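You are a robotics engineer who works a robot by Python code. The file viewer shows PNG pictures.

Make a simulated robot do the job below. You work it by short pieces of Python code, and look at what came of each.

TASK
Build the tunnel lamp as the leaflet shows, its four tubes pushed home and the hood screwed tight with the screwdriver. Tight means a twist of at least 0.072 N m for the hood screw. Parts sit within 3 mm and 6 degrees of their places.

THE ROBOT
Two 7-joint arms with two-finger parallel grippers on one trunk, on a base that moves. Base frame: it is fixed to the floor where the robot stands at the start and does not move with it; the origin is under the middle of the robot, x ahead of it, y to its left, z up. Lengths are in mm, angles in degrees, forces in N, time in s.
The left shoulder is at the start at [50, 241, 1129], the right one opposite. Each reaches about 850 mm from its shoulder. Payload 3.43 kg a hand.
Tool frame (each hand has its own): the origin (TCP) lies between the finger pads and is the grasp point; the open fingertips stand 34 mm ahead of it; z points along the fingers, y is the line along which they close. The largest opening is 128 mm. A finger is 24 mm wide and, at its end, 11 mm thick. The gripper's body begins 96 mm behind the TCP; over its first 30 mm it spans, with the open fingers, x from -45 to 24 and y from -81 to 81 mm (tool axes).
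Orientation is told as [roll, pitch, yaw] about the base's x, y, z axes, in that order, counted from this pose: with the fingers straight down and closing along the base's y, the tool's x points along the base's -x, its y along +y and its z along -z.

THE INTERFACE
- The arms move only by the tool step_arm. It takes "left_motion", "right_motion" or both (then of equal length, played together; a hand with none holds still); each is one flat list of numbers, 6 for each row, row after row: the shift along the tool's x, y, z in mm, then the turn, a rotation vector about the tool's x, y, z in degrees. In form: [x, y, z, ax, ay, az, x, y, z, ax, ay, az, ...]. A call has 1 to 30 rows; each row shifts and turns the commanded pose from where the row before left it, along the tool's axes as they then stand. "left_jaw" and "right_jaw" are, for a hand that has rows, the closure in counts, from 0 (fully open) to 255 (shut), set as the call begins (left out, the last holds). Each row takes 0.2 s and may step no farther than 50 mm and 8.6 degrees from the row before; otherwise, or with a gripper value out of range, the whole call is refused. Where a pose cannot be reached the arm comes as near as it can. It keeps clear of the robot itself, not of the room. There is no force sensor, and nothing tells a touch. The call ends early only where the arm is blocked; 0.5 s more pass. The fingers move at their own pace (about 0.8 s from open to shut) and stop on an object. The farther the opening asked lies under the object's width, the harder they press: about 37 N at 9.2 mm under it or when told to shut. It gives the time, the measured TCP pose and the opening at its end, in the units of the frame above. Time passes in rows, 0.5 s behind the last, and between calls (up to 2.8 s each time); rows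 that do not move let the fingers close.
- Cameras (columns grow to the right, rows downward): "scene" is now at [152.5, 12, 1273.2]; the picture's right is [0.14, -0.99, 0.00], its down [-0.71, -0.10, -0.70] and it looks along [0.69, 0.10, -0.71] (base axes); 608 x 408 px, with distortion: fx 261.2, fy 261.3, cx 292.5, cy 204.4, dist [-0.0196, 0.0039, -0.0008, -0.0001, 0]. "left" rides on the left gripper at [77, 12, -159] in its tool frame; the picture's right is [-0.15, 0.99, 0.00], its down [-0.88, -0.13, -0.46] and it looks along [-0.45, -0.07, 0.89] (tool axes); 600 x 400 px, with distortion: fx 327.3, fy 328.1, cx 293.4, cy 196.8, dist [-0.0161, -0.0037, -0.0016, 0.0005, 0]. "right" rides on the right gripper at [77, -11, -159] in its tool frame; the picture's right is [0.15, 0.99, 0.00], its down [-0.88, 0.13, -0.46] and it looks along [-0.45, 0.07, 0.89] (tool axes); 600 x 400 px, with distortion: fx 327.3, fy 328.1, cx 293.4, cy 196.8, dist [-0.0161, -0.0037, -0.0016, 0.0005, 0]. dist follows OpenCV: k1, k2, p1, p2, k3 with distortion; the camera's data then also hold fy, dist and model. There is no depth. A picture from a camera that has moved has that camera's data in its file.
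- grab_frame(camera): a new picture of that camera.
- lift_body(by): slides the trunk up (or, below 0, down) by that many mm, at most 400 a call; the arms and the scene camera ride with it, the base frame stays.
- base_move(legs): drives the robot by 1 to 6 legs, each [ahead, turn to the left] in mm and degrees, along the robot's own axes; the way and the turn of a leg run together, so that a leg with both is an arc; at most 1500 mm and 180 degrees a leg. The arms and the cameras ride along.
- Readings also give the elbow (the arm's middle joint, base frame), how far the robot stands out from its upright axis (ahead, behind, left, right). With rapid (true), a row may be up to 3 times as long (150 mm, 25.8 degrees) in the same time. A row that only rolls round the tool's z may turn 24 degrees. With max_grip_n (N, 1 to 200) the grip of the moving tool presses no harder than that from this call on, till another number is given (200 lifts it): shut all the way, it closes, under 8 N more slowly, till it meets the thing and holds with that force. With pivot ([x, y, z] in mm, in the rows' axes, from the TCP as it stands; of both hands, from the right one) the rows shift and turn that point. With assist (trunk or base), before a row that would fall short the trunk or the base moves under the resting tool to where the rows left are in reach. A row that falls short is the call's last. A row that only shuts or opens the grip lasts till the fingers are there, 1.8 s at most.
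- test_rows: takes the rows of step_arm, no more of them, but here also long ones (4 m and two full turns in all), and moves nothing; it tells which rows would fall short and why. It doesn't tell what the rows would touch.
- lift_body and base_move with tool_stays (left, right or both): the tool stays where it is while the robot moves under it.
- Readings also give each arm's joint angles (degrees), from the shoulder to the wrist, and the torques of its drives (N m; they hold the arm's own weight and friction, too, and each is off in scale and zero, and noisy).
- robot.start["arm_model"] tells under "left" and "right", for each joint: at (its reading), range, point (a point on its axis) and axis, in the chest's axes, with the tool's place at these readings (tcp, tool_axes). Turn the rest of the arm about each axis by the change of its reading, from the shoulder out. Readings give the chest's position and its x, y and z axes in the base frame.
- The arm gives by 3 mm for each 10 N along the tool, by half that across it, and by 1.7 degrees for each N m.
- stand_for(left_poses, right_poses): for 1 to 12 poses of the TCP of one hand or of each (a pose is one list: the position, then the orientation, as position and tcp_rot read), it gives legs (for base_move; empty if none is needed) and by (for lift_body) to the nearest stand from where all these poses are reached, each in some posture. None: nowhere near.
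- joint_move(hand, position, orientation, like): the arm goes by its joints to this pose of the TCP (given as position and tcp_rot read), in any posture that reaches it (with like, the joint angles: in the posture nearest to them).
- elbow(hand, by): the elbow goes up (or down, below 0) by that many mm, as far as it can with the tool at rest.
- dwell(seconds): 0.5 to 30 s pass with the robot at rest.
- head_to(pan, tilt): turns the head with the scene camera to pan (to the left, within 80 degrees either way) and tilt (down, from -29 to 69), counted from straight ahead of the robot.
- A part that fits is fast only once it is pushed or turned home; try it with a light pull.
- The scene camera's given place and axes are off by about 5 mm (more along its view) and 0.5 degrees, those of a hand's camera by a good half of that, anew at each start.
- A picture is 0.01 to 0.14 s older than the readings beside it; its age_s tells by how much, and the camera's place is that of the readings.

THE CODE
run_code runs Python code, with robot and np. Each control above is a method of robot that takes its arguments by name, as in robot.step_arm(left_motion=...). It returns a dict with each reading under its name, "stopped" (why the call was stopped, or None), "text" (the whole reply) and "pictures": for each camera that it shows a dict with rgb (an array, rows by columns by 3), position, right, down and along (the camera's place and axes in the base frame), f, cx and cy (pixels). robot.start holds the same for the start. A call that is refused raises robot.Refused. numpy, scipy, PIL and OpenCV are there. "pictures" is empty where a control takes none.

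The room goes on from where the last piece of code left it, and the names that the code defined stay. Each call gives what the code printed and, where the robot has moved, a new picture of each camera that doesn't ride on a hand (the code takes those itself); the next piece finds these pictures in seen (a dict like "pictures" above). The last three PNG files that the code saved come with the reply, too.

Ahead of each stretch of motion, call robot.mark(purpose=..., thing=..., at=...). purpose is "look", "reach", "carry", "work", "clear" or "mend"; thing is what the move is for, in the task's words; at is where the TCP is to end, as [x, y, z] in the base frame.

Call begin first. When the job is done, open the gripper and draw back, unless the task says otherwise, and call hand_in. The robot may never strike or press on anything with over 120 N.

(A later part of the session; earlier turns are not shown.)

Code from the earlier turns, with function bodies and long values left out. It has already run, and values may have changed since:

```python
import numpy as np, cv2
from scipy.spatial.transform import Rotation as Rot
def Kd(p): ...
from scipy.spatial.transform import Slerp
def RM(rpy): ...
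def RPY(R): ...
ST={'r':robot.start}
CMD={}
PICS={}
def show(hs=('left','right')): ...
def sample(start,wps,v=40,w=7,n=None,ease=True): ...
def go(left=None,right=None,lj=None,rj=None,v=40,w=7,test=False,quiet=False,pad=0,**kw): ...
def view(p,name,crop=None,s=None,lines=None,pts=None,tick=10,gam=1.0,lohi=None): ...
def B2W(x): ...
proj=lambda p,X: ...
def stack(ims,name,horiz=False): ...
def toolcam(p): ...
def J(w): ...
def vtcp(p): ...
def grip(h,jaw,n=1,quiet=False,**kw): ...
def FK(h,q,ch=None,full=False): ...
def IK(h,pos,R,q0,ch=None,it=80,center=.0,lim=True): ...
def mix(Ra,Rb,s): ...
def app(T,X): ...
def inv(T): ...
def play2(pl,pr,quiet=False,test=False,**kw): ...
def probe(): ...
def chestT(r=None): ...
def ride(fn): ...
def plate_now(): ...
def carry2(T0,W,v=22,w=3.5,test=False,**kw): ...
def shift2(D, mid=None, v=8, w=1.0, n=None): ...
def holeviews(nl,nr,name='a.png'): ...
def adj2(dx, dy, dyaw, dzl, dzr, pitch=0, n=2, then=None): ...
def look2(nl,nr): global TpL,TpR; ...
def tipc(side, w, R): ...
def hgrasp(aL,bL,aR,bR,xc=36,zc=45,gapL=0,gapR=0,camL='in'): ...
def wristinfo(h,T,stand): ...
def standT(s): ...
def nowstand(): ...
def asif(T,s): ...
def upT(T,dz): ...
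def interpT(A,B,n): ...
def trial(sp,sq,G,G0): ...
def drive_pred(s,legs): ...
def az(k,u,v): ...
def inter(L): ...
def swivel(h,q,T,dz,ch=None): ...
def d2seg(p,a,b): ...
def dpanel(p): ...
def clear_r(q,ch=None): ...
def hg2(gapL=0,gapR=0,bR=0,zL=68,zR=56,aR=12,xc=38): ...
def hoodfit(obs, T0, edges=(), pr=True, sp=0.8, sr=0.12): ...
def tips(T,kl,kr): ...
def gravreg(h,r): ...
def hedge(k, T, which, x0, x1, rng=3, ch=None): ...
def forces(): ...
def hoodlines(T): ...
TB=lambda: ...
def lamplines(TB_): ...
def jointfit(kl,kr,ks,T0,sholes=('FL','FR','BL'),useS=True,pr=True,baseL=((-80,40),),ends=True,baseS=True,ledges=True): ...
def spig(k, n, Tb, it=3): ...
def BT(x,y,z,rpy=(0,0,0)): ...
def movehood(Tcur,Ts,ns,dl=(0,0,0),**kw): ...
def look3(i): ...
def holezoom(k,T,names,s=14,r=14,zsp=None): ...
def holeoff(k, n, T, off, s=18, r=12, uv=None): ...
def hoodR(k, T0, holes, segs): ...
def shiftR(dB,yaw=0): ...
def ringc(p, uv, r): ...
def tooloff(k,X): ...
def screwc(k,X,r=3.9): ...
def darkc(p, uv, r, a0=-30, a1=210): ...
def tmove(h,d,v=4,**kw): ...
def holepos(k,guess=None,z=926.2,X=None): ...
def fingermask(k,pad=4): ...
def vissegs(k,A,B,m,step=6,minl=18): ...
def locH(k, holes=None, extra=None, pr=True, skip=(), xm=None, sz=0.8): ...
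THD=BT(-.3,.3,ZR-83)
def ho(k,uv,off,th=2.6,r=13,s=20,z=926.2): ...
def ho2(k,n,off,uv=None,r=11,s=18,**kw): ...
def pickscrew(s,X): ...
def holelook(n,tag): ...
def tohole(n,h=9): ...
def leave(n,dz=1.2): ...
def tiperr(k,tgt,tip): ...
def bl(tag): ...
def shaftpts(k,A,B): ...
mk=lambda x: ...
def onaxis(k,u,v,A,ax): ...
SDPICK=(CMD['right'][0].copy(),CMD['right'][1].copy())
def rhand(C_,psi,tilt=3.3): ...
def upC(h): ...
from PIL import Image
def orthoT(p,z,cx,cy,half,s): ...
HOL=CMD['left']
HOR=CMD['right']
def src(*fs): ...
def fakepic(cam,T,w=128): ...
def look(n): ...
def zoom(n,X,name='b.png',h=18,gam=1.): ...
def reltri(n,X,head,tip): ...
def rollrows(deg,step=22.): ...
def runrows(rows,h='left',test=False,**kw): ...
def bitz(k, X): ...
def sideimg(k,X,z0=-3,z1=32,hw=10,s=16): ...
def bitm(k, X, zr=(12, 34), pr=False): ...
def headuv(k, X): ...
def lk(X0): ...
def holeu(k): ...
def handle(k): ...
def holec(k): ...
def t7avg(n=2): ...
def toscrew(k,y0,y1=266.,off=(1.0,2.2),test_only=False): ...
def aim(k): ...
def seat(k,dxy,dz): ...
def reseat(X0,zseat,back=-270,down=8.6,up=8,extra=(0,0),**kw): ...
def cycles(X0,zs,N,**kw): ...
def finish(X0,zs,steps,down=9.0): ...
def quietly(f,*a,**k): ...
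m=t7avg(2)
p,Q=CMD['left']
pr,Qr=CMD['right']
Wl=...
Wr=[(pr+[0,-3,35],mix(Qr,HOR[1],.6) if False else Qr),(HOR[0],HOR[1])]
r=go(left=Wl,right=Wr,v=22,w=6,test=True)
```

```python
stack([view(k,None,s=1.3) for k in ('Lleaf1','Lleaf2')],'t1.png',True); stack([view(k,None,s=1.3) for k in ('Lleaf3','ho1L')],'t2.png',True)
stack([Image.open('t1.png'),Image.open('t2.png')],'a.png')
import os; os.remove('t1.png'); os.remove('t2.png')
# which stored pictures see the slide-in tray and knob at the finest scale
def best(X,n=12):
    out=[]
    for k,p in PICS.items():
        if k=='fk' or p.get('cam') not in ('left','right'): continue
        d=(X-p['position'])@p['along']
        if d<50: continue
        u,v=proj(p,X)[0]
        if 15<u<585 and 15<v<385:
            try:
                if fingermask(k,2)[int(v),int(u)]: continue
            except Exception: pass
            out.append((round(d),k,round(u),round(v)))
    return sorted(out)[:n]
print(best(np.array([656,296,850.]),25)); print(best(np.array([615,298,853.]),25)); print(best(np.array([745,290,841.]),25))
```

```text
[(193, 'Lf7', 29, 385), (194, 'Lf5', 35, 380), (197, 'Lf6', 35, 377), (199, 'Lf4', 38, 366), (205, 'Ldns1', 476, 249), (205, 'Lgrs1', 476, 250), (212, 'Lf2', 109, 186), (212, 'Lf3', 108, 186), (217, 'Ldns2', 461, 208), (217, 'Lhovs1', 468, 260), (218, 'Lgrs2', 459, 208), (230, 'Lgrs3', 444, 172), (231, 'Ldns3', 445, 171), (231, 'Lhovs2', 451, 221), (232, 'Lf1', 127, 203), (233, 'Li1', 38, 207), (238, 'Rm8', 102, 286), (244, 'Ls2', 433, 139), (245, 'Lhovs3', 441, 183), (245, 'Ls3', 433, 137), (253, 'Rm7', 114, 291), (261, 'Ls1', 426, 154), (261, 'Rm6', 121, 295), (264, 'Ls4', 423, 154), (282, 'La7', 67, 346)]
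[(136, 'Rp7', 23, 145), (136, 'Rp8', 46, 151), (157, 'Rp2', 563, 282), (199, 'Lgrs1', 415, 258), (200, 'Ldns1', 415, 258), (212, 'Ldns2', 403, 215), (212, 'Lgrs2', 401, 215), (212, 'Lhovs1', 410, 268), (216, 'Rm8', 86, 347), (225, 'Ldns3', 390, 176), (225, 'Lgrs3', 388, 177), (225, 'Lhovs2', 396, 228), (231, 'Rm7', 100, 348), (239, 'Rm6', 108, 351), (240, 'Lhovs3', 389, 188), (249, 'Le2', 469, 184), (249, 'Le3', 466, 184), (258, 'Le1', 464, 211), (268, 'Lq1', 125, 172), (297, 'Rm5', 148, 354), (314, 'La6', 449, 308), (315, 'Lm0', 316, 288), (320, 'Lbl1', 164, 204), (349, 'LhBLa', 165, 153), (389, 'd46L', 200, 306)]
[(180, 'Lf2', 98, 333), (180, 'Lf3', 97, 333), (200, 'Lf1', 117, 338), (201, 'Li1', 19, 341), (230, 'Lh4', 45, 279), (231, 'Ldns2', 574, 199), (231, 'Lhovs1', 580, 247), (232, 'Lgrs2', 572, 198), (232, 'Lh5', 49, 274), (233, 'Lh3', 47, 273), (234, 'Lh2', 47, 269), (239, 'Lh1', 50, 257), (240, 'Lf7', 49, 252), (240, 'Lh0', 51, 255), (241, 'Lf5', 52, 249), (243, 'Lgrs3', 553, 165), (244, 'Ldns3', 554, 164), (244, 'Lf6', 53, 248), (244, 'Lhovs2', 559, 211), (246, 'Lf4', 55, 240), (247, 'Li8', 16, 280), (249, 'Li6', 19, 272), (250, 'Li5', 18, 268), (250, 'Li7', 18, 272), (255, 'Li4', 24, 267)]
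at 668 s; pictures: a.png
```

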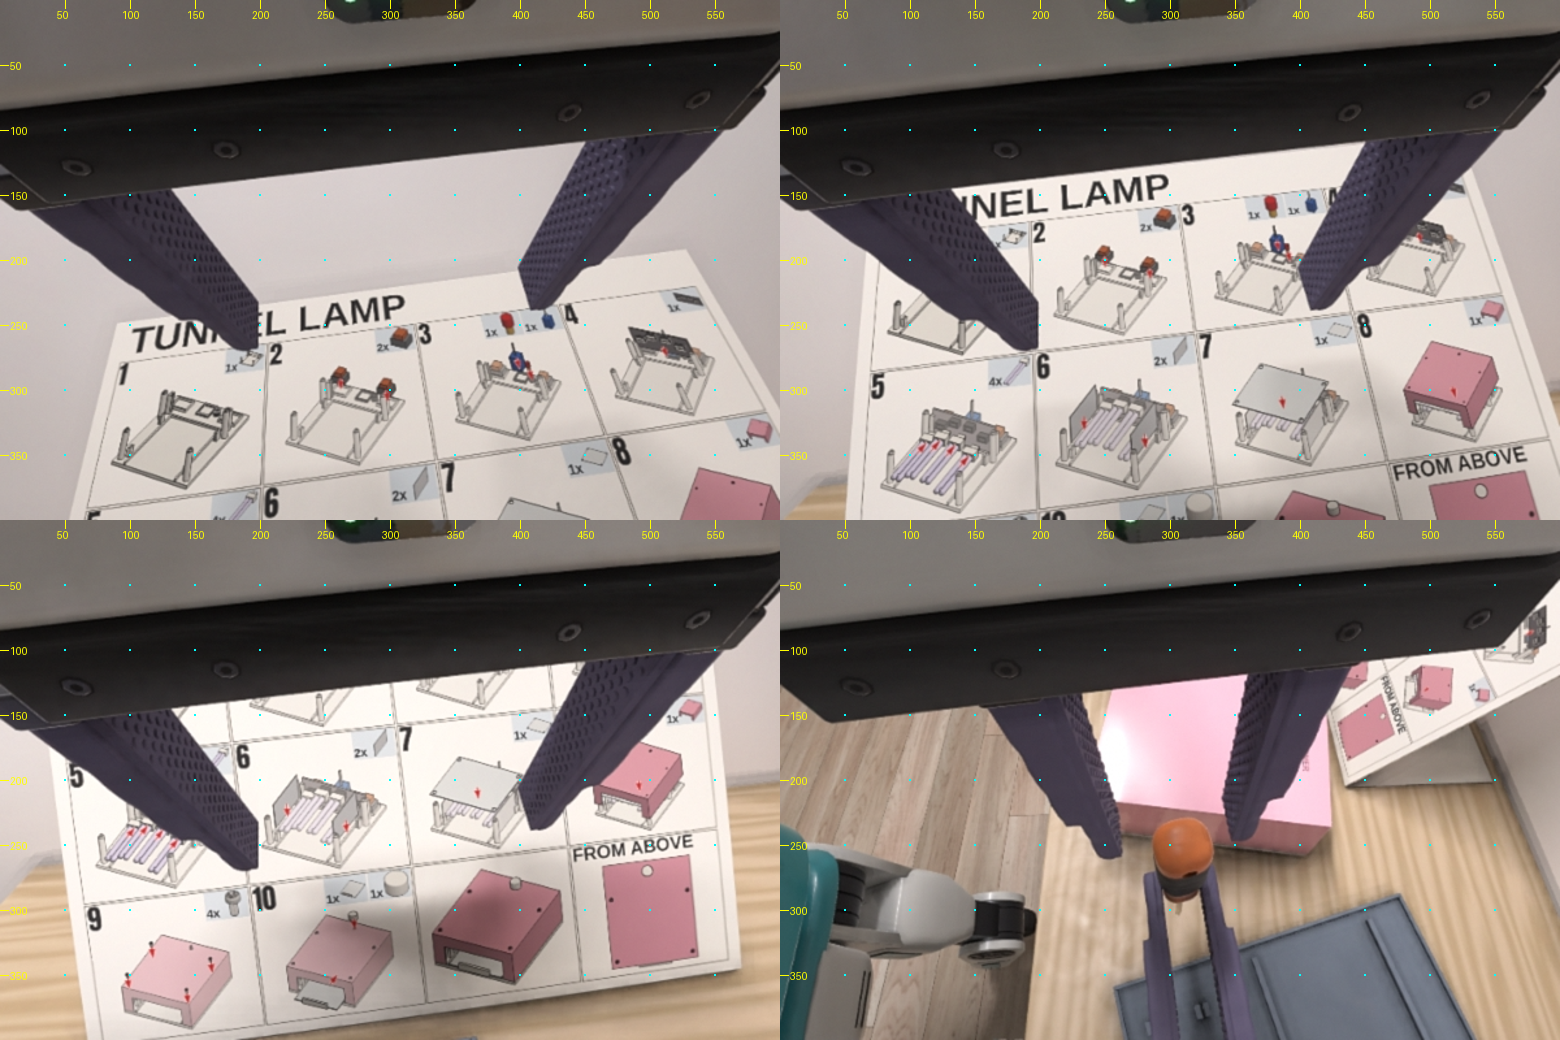

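```python
view('Lleaf3','a.png',crop=(195,245,575,385),s=4.4,gam=1.3)
stack([view('Ldns2',None,crop=(370,110,600,310),s=3.6),view('Lf2',None,crop=(0,120,230,400),s=3.4)],'b.png',True)
stack([view('Lgrs1',None,crop=(385,228,445,288),s=9),view('Ldns2',None,crop=(373,185,433,245),s=9),view('Le2',None,crop=(440,155,500,215),s=9)],'c.png',True)
```

```text
a.png crop (195, 245) scale 4.4
at 668 s; pictures: a.png, b.png, c.png
```

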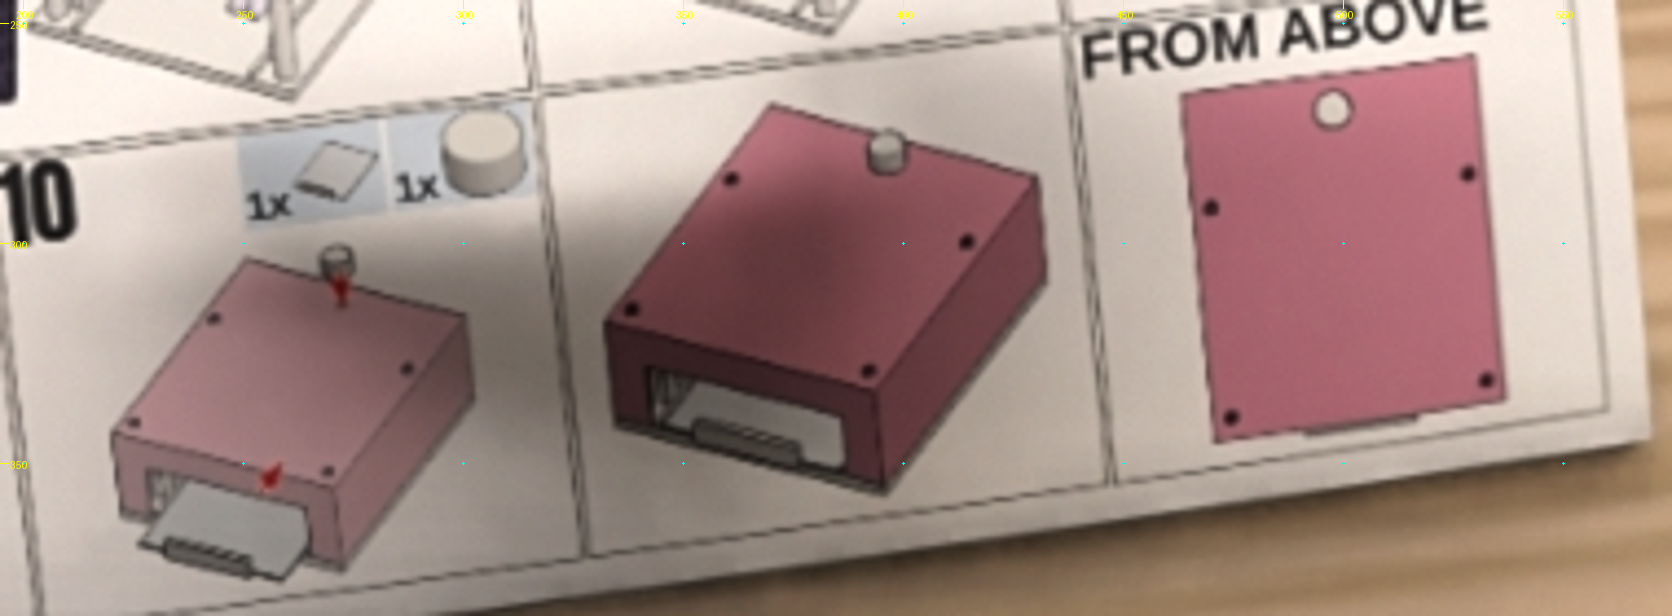

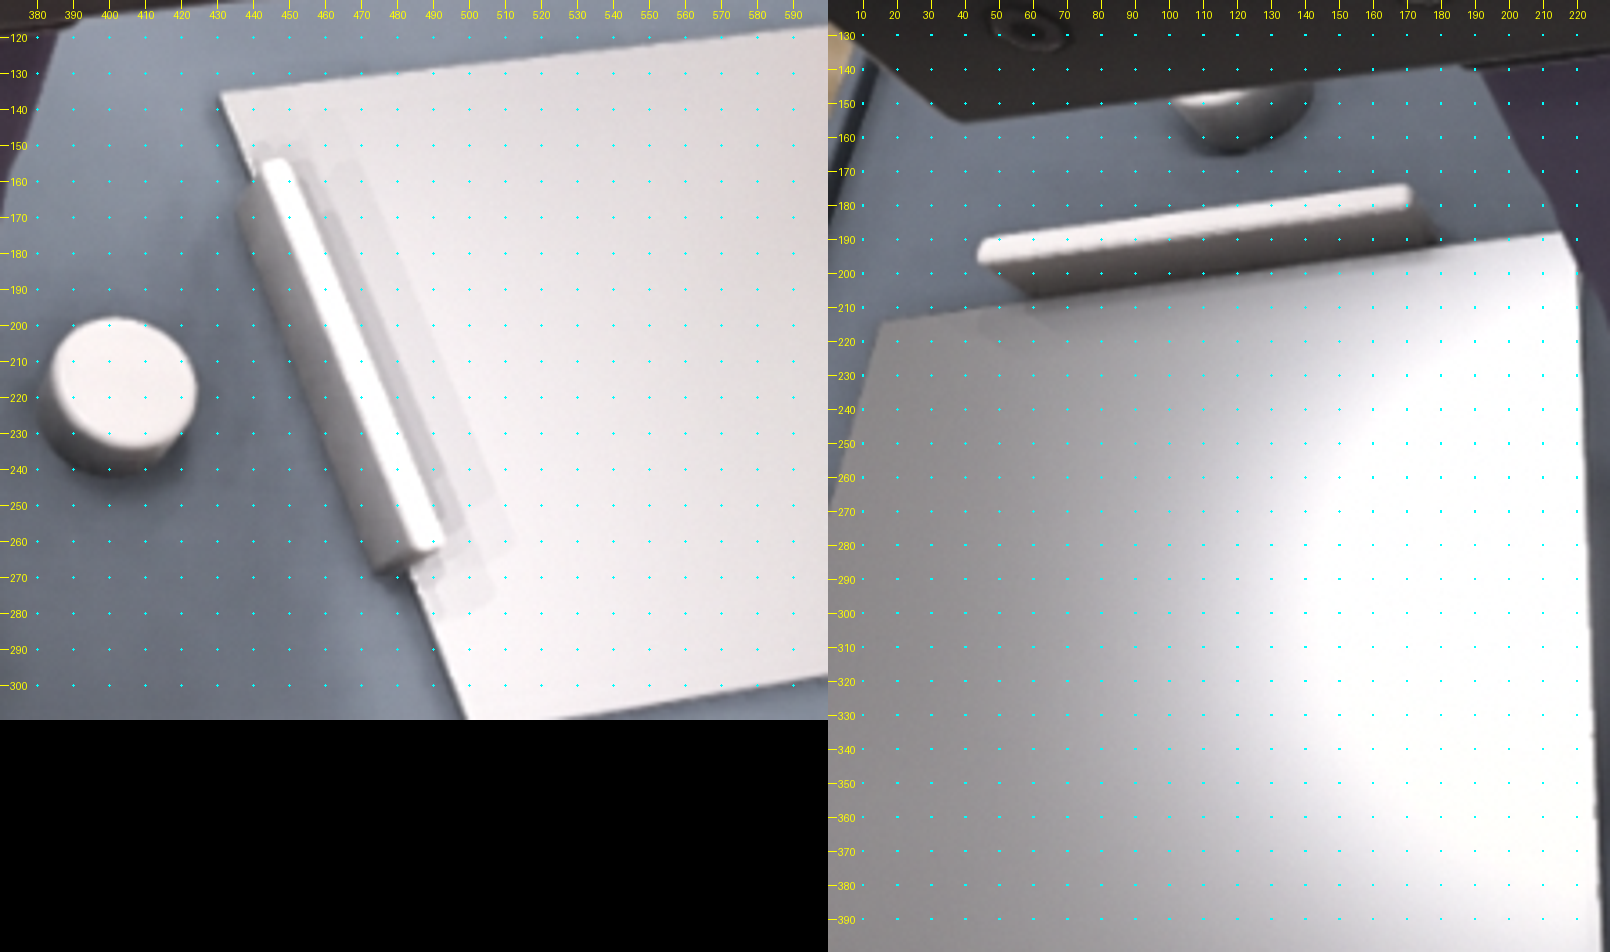

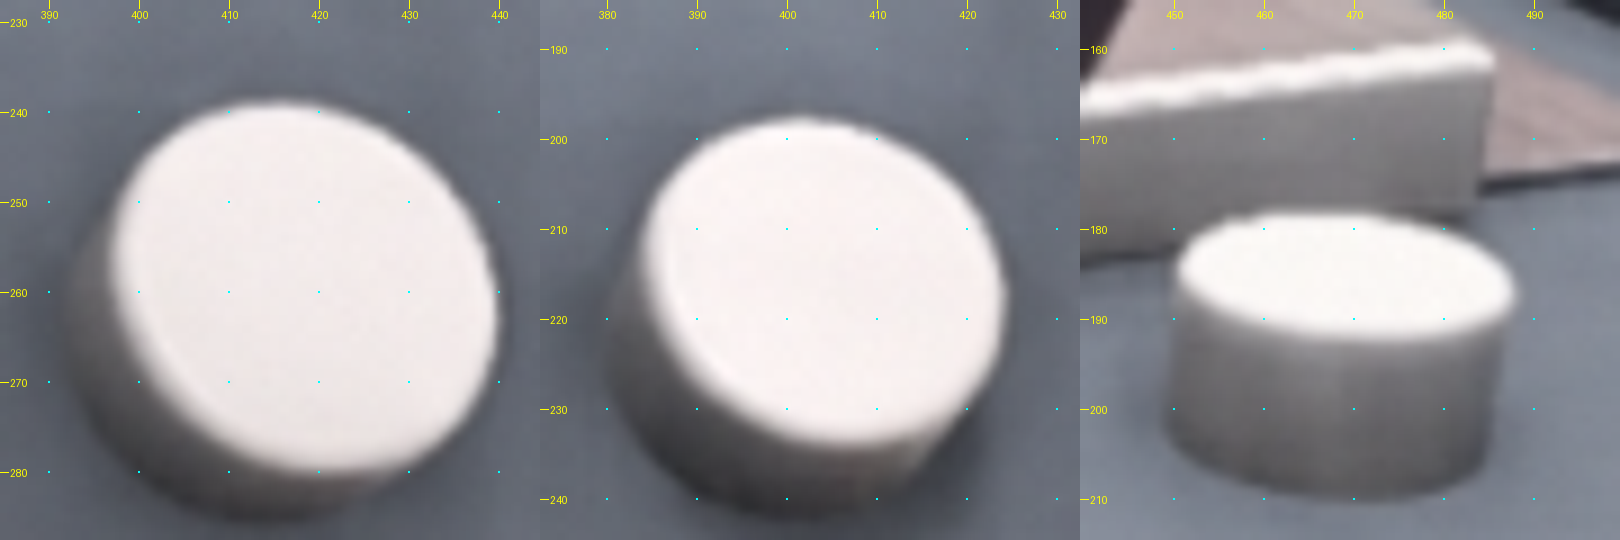

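```python
p=PICS['Lleaf3']
K,dd=Kd(p)
cs=np.array([[1182,94],[1476,55],[1506,399],[1215,442]])/4.4+[195,245]-.5+.5/4.4
und=lambda q: cv2.undistortPoints(np.array(q,float).reshape(-1,1,2),K,dd)[:,0]
Bc=np.array([[152.4,105],[152.4,-105],[-87.9,-105],[-87.9,105]])
Hm=cv2.getPerspectiveTransform(Bc.astype(np.float32),und(cs).astype(np.float32))
s=4.; xx=170-np.arange(int(280*s))/s; yy=120-np.arange(int(240*s))/s
G=np.stack(np.meshgrid(xx,yy,indexing='ij'),-1).reshape(-1,1,2)
n_=cv2.perspectiveTransform(G.astype(np.float32),Hm)[:,0]
uv=cv2.projectPoints(np.c_[n_,np.ones(len(n_))].astype(float),np.zeros(3),np.zeros(3),K,dd)[0].reshape(len(xx),len(yy),2).astype(np.float32)
A=cv2.remap(p['rgb'],uv[...,0],uv[...,1],cv2.INTER_CUBIC); Image.fromarray(A).save('a.png')
g=(A.astype(float)/255)**2.2
for nm,(y0,y1) in {'mid':(-30,30),'left':(55,95),'right':(-95,-55)}.items():
    m=(yy>y0)&(yy<y1); pr=g[:,m].mean(1); i=(xx<-78)&(xx>-102)
    print(nm); print(np.c_[xx[i],pr[i]][::4].round(2).T)
print(best(B2W(np.array([0,0,843.])) if True else 0,30))
```

```text
mid
[[ -78.25  -79.25  -80.25  -81.25  -82.25  -83.25  -84.25  -85.25  -86.25
   -87.25  -88.25  -89.25  -90.25  -91.25  -92.25  -93.25  -94.25  -95.25
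   -96.25  -97.25  -98.25  -99.25 -100.25 -101.25]
 [   0.5     0.5     0.5     0.5     0.49    0.47    0.45    0.41    0.36
     0.3     0.26    0.23    0.23    0.25    0.29    0.36    0.44    0.53
     0.61    0.67    0.7     0.71    0.7     0.67]
 [   0.21    0.21    0.21    0.21    0.22    0.22    0.21    0.2     0.18
     0.16    0.15    0.14    0.15    0.18    0.23    0.29    0.38    0.46
     0.54    0.6     0.63    0.63    0.62    0.6 ]
 [   0.25    0.25    0.25    0.25    0.25    0.24    0.24    0.22    0.19
     0.17    0.15    0.14    0.14    0.17    0.21    0.27    0.34    0.42
     0.49    0.54    0.57    0.57    0.56    0.54]]
left
[[ -78.25  -79.25  -80.25  -81.25  -82.25  -83.25  -84.25  -85.25  -86.25
   -87.25  -88.25  -89.25  -90.25  -91.25  -92.25  -93.25  -94.25  -95.25
   -96.25  -97.25  -98.25  -99.25 -100.25 -101.25]
 [   0.44    0.46    0.46    0.46    0.45    0.43    0.4     0.35    0.33
     0.33    0.39    0.48    0.58    0.65    0.68    0.68    0.68    0.67
     0.66    0.66    0.66    0.66    0.66    0.65]
 [   0.19    0.2     0.2     0.21    0.2     0.2     0.19    0.17    0.17
     0.19    0.25    0.35    0.45    0.53    0.58    0.59    0.6     0.59
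     0.59    0.59    0.59    0.59    0.58    0.57]
 [   0.22    0.23    0.23    0.23    0.23    0.22    0.21    0.19    0.18
     0.19    0.25    0.33    0.43    0.5     0.53    0.54    0.54    0.54
     0.53    0.53    0.53    0.53    0.53    0.51]]
right
[[ -78.25  -79.25  -80.25  -81.25  -82.25  -83.25  -84.25  -85.25  -86.25
   -87.25  -88.25  -89.25  -90.25  -91.25  -92.25  -93.25  -94.25  -95.25
   -96.25  -97.25  -98.25  -99.25 -100.25 -101.25]
 [   0.49    0.51    0.52    0.52    0.51    0.49    0.46    0.42    0.38
     0.35    0.38    0.45    0.57    0.68    0.75    0.77    0.77    0.75
     0.74    0.74    0.73    0.73    0.73    0.71]
 [   0.21    0.22    0.23    0.23    0.23    0.23    0.22    0.21    0.2
     0.2     0.24    0.32    0.44    0.56    0.64    0.67    0.67    0.67
     0.66    0.66    0.65    0.65    0.65    0.63]
 [   0.25    0.26    0.27    0.27    0.26    0.26    0.24    0.23    0.21
     0.2     0.23    0.31    0.42    0.53    0.6     0.62    0.62    0.61
     0.6     0.59    0.59    0.59    0.59    0.57]]
[(214, 'Lj7', 225, 328), (214, 'Lj8', 226, 328), (220, 'Lj6', 227, 312), (221, 'Lh5', 395, 299), (221, 'Lj5', 228, 304), (223, 'Ld5', 127, 272), (223, 'Lh4', 392, 298), (224, 'Lh2', 389, 292), (224, 'Lh3', 390, 295), (224, 'Lj4', 228, 296), (225, 'Ld6', 128, 272), (227, 'Ld4', 129, 273), (227, 'Lf7', 383, 282), (227, 'Lh0', 386, 282), (227, 'Lh1', 386, 284), (227, 'Lp11', 24, 172), (231, 'Lc10', 125, 222), (231, 'Lc9', 126, 222), (231, 'Lf5', 384, 273), (232, 'Lf6', 382, 274), (233, 'Lk7', 284, 324), (233, 'Lk8', 284, 324), (234, 'Li10', 341, 311), (235, 'Lc8', 128, 223), (235, 'Ld3', 137, 277), (235, 'Lf4', 381, 263), (235, 'Lk6', 286, 314), (236, 'Li9', 340, 310), (238, 'Lk5', 285, 307), (240, 'Li8', 337, 296)]
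at 668 s; pictures: a.png
```

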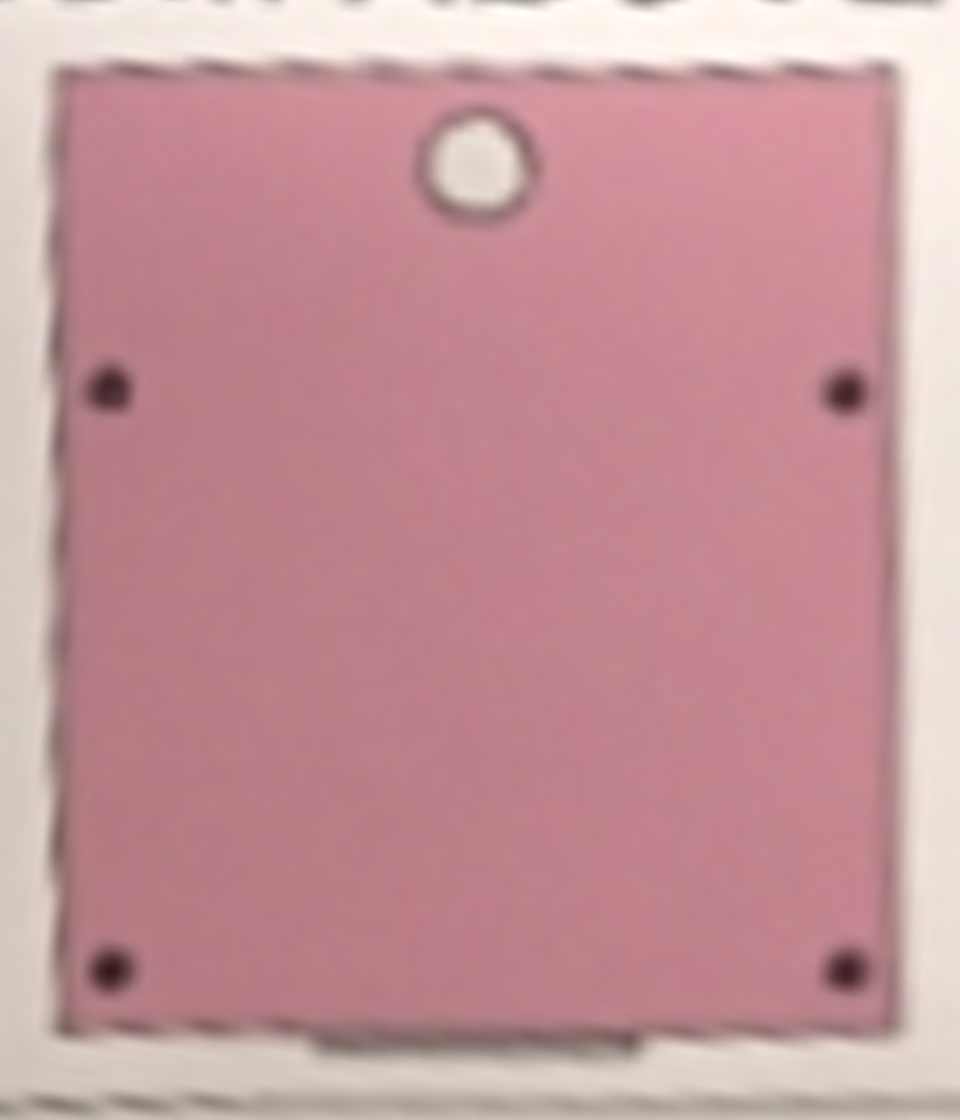

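```python
stack([view(k,None,s=1.35) for k in ('Lh5','Lf7')],'t1.png',True); stack([view(k,None,s=1.35) for k in ('Ld5','La3')],'t2.png',True)
stack([Image.open('t1.png'),Image.open('t2.png')],'a.png'); os.remove('t1.png'); os.remove('t2.png')
stack([view(k,None,s=1.35) for k in ('Rm1','Rn1')],'t1.png',True); stack([view(k,None,s=1.35) for k in ('Lp1','Rp1')],'t2.png',True)
stack([Image.open('t1.png'),Image.open('t2.png')],'b.png'); os.remove('t1.png'); os.remove('t2.png')
view('hb2S','c.png',crop=(130,220,280,310),s=10,gam=.7)
```

```text
c.png crop (130, 220) scale 10
at 668 s; pictures: a.png, b.png, c.png
```

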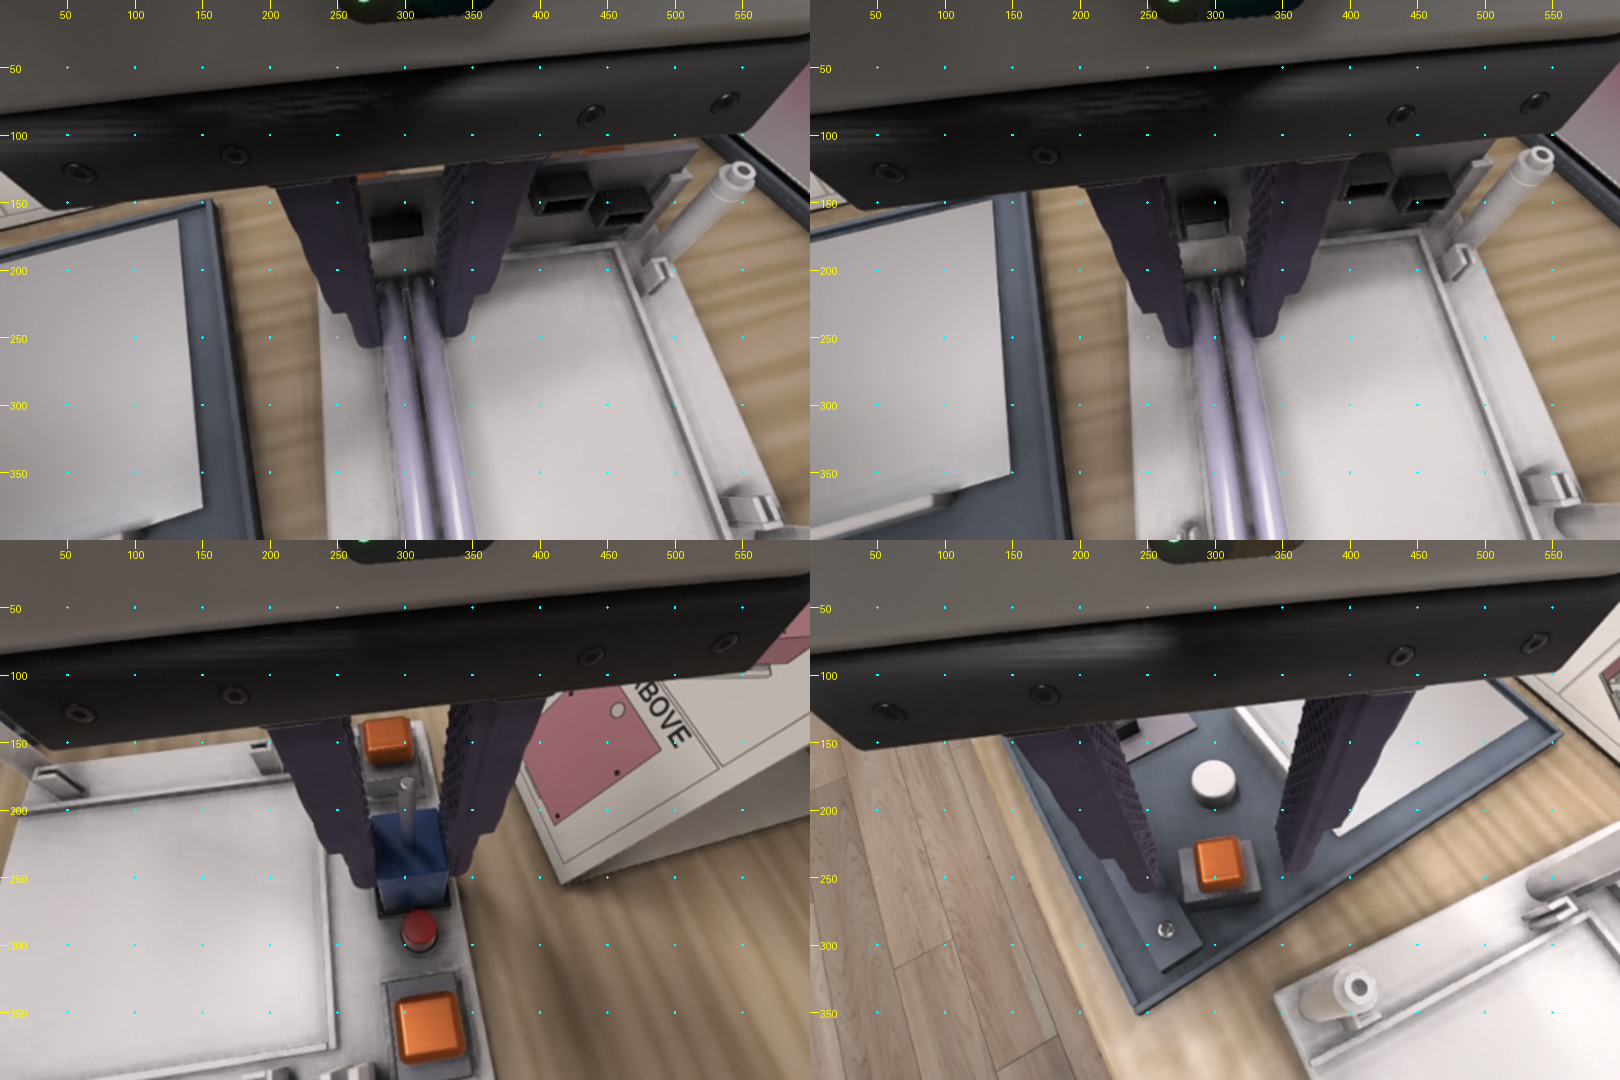

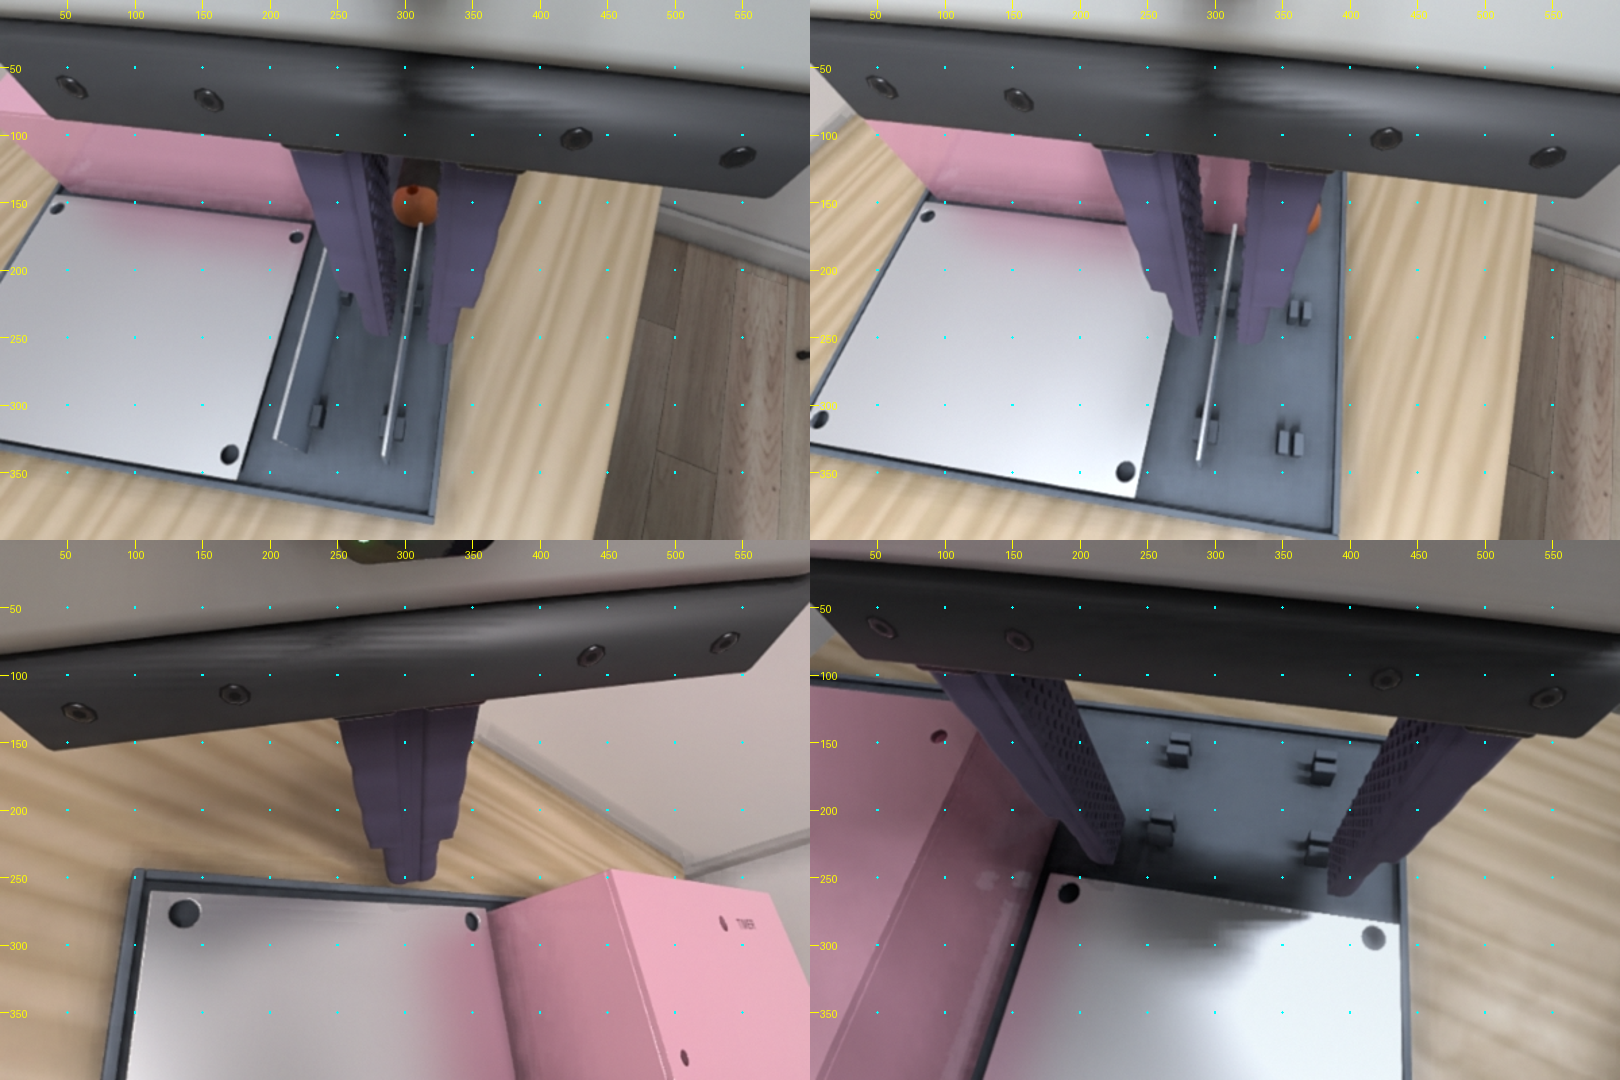

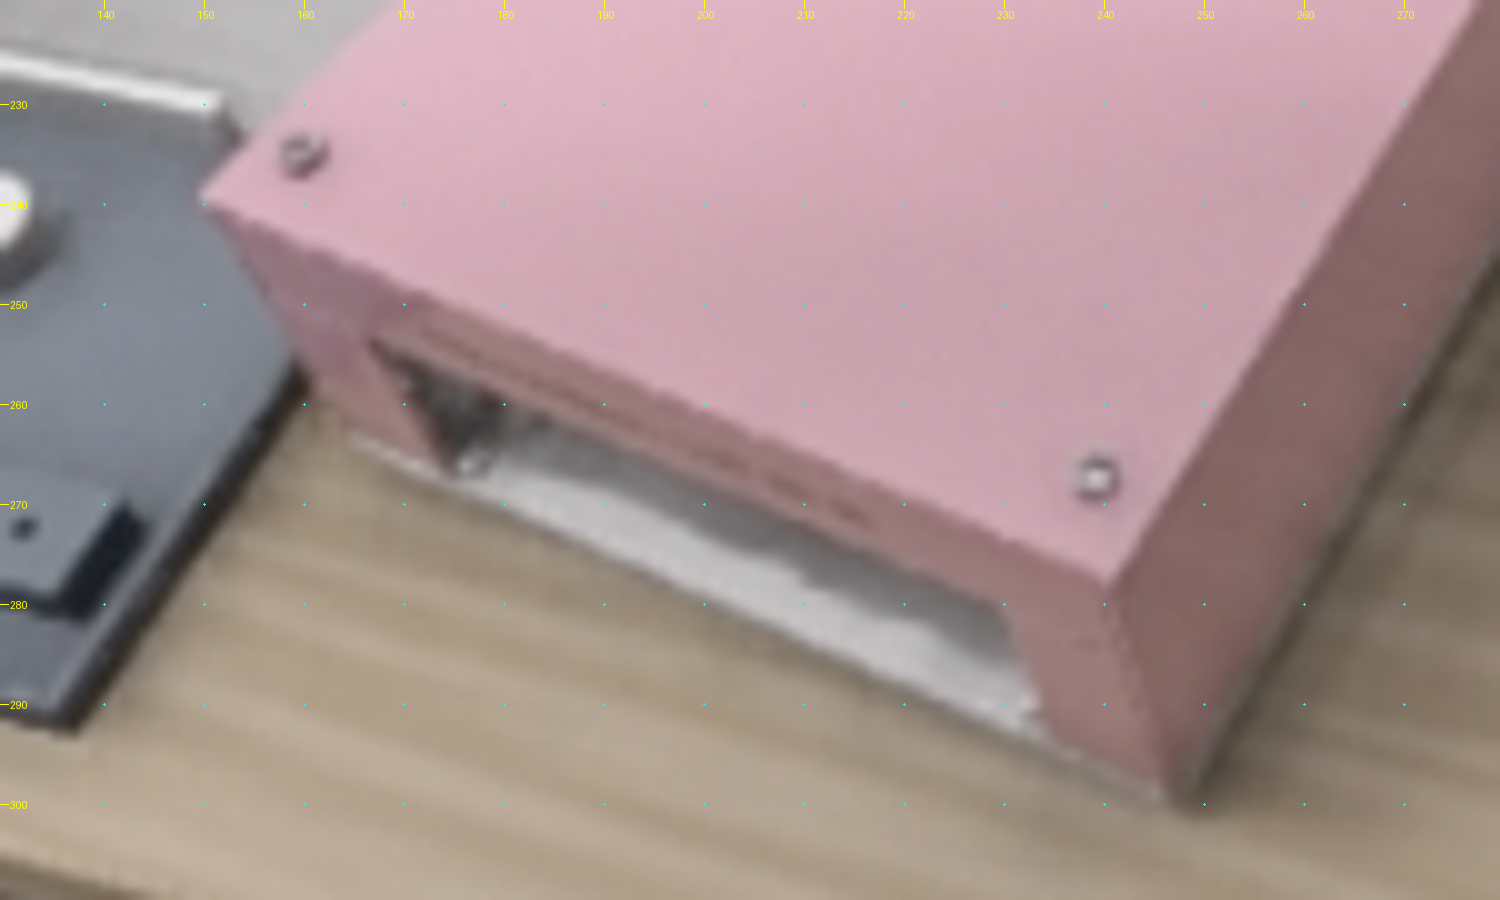

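```python
print('tube grasp height',[vtcp(k)[0].round() for k in ('Lh5','Lf7')],[RPY(vtcp(k)[1]) for k in ('Lh5','Lf7')])
TH=(THD[0].copy(),THD[1].copy())
BW=lambda x,y,z: app(TH,np.array([x,y,0.]))*[1,1,0]+[0,0,z]
byaw=np.degrees(np.arctan2(TH[1][1,0],TH[1][0,0])); print(byaw)
def tcp_tip(tip,R): return np.array(tip,float)-34*R[:,2]
q0=np.array(ST['r']['left_joint angles'])
for th in (0,15,20,25,30):
    q=q0.copy(); print('lean',th)
    for nm,tip,yaw in (('pick',[656,296,846],86.3),('mid',[420,300,880],82),('start',BW(-263,0,858),byaw+90),('end',BW(-123,0,850),byaw+90)):
        R=RM([0,th,yaw]); q,err,mg=IK('left',tcp_tip(tip,R),R,q,center=1.5); P_=FK('left',q,None,True)[2]
        print('  ',nm,q.round(),round(err,1),round(mg),'elbow',P_[3].round())
for th in (0,15,20,25):
    W=[(np.array([630,100,1040.]),RM([0,th/2,90]))]
    for nm,tip,yaw in (('pick',[656,296,846],86.3),('mid',[420,300,880],82),('start',BW(-263,0,858),byaw+90),('end',BW(-123,0,850),byaw+90)):
        R=RM([0,th,yaw]); W.append((tcp_tip(tip,R),R))
    go(left=W,v=40,test=True)
```

```text
tube grasp height [array([696., 114., 911.]), array([682., 112., 911.])] [array([  0.07,   0.1 , -12.38]), array([  0.13,   0.35, -11.24])]
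-13.83
lean 0
   pick [  98.   60. -117.   79.  -82.   72.  -78.] 0.0 30 elbow [ 375.  353. 1208.]
   mid [ 107.  108. -113.  129.  -98.   88.  -77.] 0.0 15 elbow [ 132.  387. 1161.]
   start [ 68.  79. -86. 139. -97.  84. -45.] 39.5 5 elbow [ 279.  391. 1165.]
   end [  73.   61.  -85.  125. -103.   86.  -41.] 0.0 19 elbow [ 367.  354. 1144.]
lean 15
   pick [  92.   61. -111.   66.  -65.   74.  -96.] 0.0 36 elbow [ 372.  355. 1192.]
   mid [ 101.  108. -108.  116.  -81.   85.  -92.] 0.0 28 elbow [ 131.  387. 1171.]
   start [  95.   97. -115.  143.  -93.   71.  -61.] 0.0 1 elbow [ 187.  398. 1182.]
   end [  95.   68. -111.  119.  -84.   66.  -59.] 0.0 25 elbow [ 339.  372. 1195.]
lean 20
   pick [  90.   61. -110.   60.  -59.   76. -102.] 0.0 37 elbow [ 376.  353. 1185.]
   mid [  99.  107. -107.  111.  -76.   84.  -97.] 0.0 31 elbow [ 135.  389. 1176.]
   start [  93.   99. -113.  139.  -87.   69.  -68.] 0.0 5 elbow [ 176.  397. 1183.]
   end [  93.   70. -110.  116.  -78.   64.  -65.] 0.0 28 elbow [ 329.  377. 1191.]
lean 25
   pick [  87.   59. -108.   54.  -54.   79. -108.] 0.0 36 elbow [ 382.  349. 1177.]
   mid [  96.  106. -107.  106.  -70.   84. -102.] 0.0 31 elbow [ 141.  390. 1180.]
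   start [  90.  100. -111.  136.  -81.   67.  -76.] 0.0 8 elbow [ 170.  396. 1185.]
   end [  90.   72. -109.  113.  -72.   63.  -73.] 0.0 31 elbow [ 321.  380. 1186.]
lean 30
   pick [  84.   57. -107.   46.  -48.   83. -114.] 0.0 32 elbow [ 391.  342. 1167.]
   mid [  92.  104. -106.  101.  -64.   84. -107.] 0.0 31 elbow [ 149.  392. 1184.]
   start [  87.  101. -110.  131.  -74.   66.  -83.] 0.0 13 elbow [ 167.  396. 1187.]
   end [  88.   73. -108.  109.  -66.   63.  -80.] 0.0 35 elbow [ 315.  381. 1182.]
31 left hand would fall short: row 13, 14, 15 (row 13: joint 4 at its end (1 is at the shoulder); short by 53.0 mm and 1.0 degrees; another posture of the arm reaches the last pose; with assist the robot looks for a place from which the rows are in reach)
32 every row is in reach
32 every row is in reach
32 every row is in reach
at 668 s; pictures: scene
```

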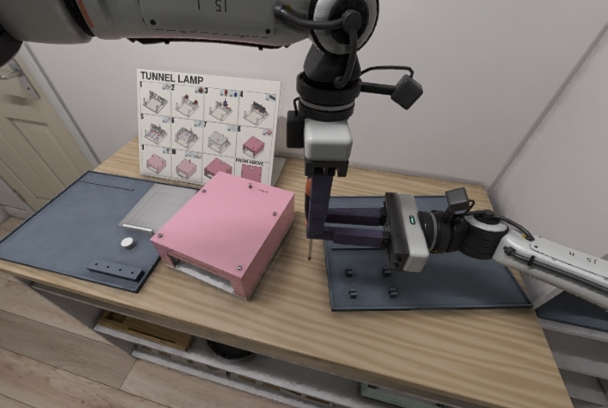

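```python
print(SDPICK)
Rp=SDPICK[1]; pp=SDPICK[0]
sl=Slerp([0,1],Rot.from_matrix(np.array([Rp,CMD['right'][1]])))
Wr=[(pp+[-5,50,90],sl(.146).as_matrix()),(pp+[0,2,30],Rp),(pp+[0,0,7],Rp,12)]
RT=RM([0,25,86.3]); hovT=tcp_tip([656,296.3,848],RT)-RT[:,2]*45
p,Q=CMD['left']
Wl=[(p+[0,70,4],Q),(np.array([635,150,1030.]),RM([0,14,90])),(hovT-RT[:,2]*30+[0,-15,0],RM([0,23,86.5])),(hovT,RT,18)]
N=max(len(sample(CMD['left'],Wl,35,6)),len(sample(CMD['right'],Wr,35,6)))
PR=sample(CMD['right'],Wr,35,6,n=N); PL=sample(CMD['left'],Wl,35,6,n=N)
q=np.array(ST['r']['right_joint angles'])
for a,b in zip(PR,PL):
    q,err,mg=IK('right',a[0],a[1],q); top=app(a,np.array([92,0,19.])); print('tip',app(a,np.array([-113,0,31.])).round(),'top',top.round(),'in L',app(inv(b),top).round(),clear_r(q),'Ltip',app(b,np.array([0,0,34.])).round())
r=go(left=Wl,right=Wr,v=35,w=6,test=True)
```

```text
(array([ 621.13, -441.98,  876.78]), array([[-0.16,  0.99,  0.  ],
       [ 0.99,  0.16,  0.  ],
       [ 0.  ,  0.  , -1.  ]]))
tip [ 610. -138.  892.] top [ 610. -129. 1097.] in L [ 15.   5. -34.] (118, 171, 273) Ltip [ 612. -112. 1029.]
tip [ 611. -166.  891.] top [ 609. -137. 1094.] in L [ 53.  12. -29.] (110, 158, 259) Ltip [ 612.  -82. 1032.]
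tip [ 612. -195.  890.] top [ 608. -146. 1089.] in L [ 92.  18. -24.] (104, 146, 242) Ltip [ 612.  -52. 1032.]
tip [ 614. -224.  889.] top [ 607. -156. 1083.] in L [132.  22. -15.] (99, 136, 226) Ltip [ 613.  -23. 1031.]
tip [ 615. -253.  890.] top [ 606. -166. 1076.] in L [173.  27.  -3.] (95, 128, 212) Ltip [ 616.    5. 1027.]
tip [ 617. -282.  891.] top [ 605. -178. 1067.] in L [214.  31.  11.] (92, 122, 199) Ltip [ 619.   34. 1023.]
tip [ 618. -311.  892.] top [ 605. -190. 1058.] in L [255.  33.  28.] (89, 118, 186) Ltip [ 623.   63. 1017.]
tip [ 620. -340.  894.] top [ 604. -204. 1047.] in L [296.  35.  49.] (88, 114, 175) Ltip [ 628.   91. 1010.]
tip [ 622. -368.  897.] top [ 604. -218. 1035.] in L [336.  34.  74.] (88, 113, 166) Ltip [ 632.  119. 1003.]
tip [ 624. -396.  900.] top [ 603. -233. 1023.] in L [375.  32. 101.] (88, 112, 157) Ltip [636. 147. 996.]
tip [ 626. -424.  903.] top [ 603. -250. 1009.] in L [418.  32. 128.] (88, 113, 150) Ltip [640. 178. 987.]
tip [ 628. -450.  906.] top [ 603. -267.  995.] in L [464.  32. 156.] (90, 115, 143) Ltip [644. 212. 976.]
tip [ 630. -476.  909.] top [ 603. -285.  980.] in L [511.  31. 186.] (91, 117, 138) Ltip [649. 246. 963.]
tip [ 632. -502.  911.] top [ 603. -305.  962.] in L [553.  27. 219.] (93, 119, 133) Ltip [653. 277. 949.]
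tip [ 636. -532.  893.] top [ 605. -332.  926.] in L [587.  21. 271.] (90, 115, 122) Ltip [656. 300. 935.]
tip [ 639. -551.  876.] top [ 606. -349.  889.] in L [601.  13. 317.] (92, 121, 121) Ltip [658. 313. 920.]
tip [ 639. -553.  862.] top [ 606. -351.  874.] in L [598.  10. 332.] (92, 121, 120) Ltip [658. 315. 906.]
tip [ 639. -553.  855.] top [ 606. -351.  867.] in L [596.   9. 337.] (91, 121, 120) Ltip [658. 315. 894.]
tip [ 639. -554.  853.] top [ 606. -351.  865.] in L [596.   8. 338.] (91, 121, 120) Ltip [657. 315. 889.]
19 every row is in reach
at 668 s; pictures: scene
```

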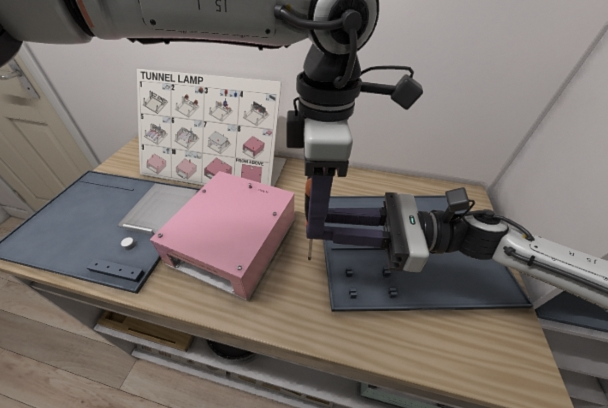

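```python
robot.mark(purpose='carry',thing='screwdriver back to its place',at=[float(x) for x in pp])
go(left=Wl,right=Wr,v=35,w=6)
look('t1')
stack([view('Rs4',None,s=1.3),view('t1R',None,s=1.3)],'a.png',True)
view('t1L','b.png',s=2.4); print(forces().round(1))
```

```text
left pos [658.4 329.5 917.6] rot [-0.3 25.2 86.2] w 60.6 | meas-cmd [ 0.25 -0.12 -2.  ] [-0.22 -0.26  0.03] 
   q [90.5, 59.7, -106.5, 50.2, -55.0, 85.3, -109.3] tau [10.62, -0.03, 5.37, -1.19, 0.38, 0.32, 0.01]
right pos [ 619.8 -442.4  881.5] rot [  0.1  -0.1 -81. ] w 26.1 | meas-cmd [-1.33 -0.42 -2.28] [-0.08 -0.11 -0.2 ] 
   q [104.0, 55.1, -122.5, 104.3, -87.3, 67.9, -51.3] tau [12.19, -1.45, 5.94, 0.38, -0.12, -0.03, -0.01]
t 672.7 stopped None chest [168.5, -154.0, 1193.6]
b.png crop (0, 0) scale 2.4
[[ 0.3 -0.2 -1.4]
 [-0.4 -0.1  0.8]]
at 673 s; pictures: scene, a.png, b.png
```

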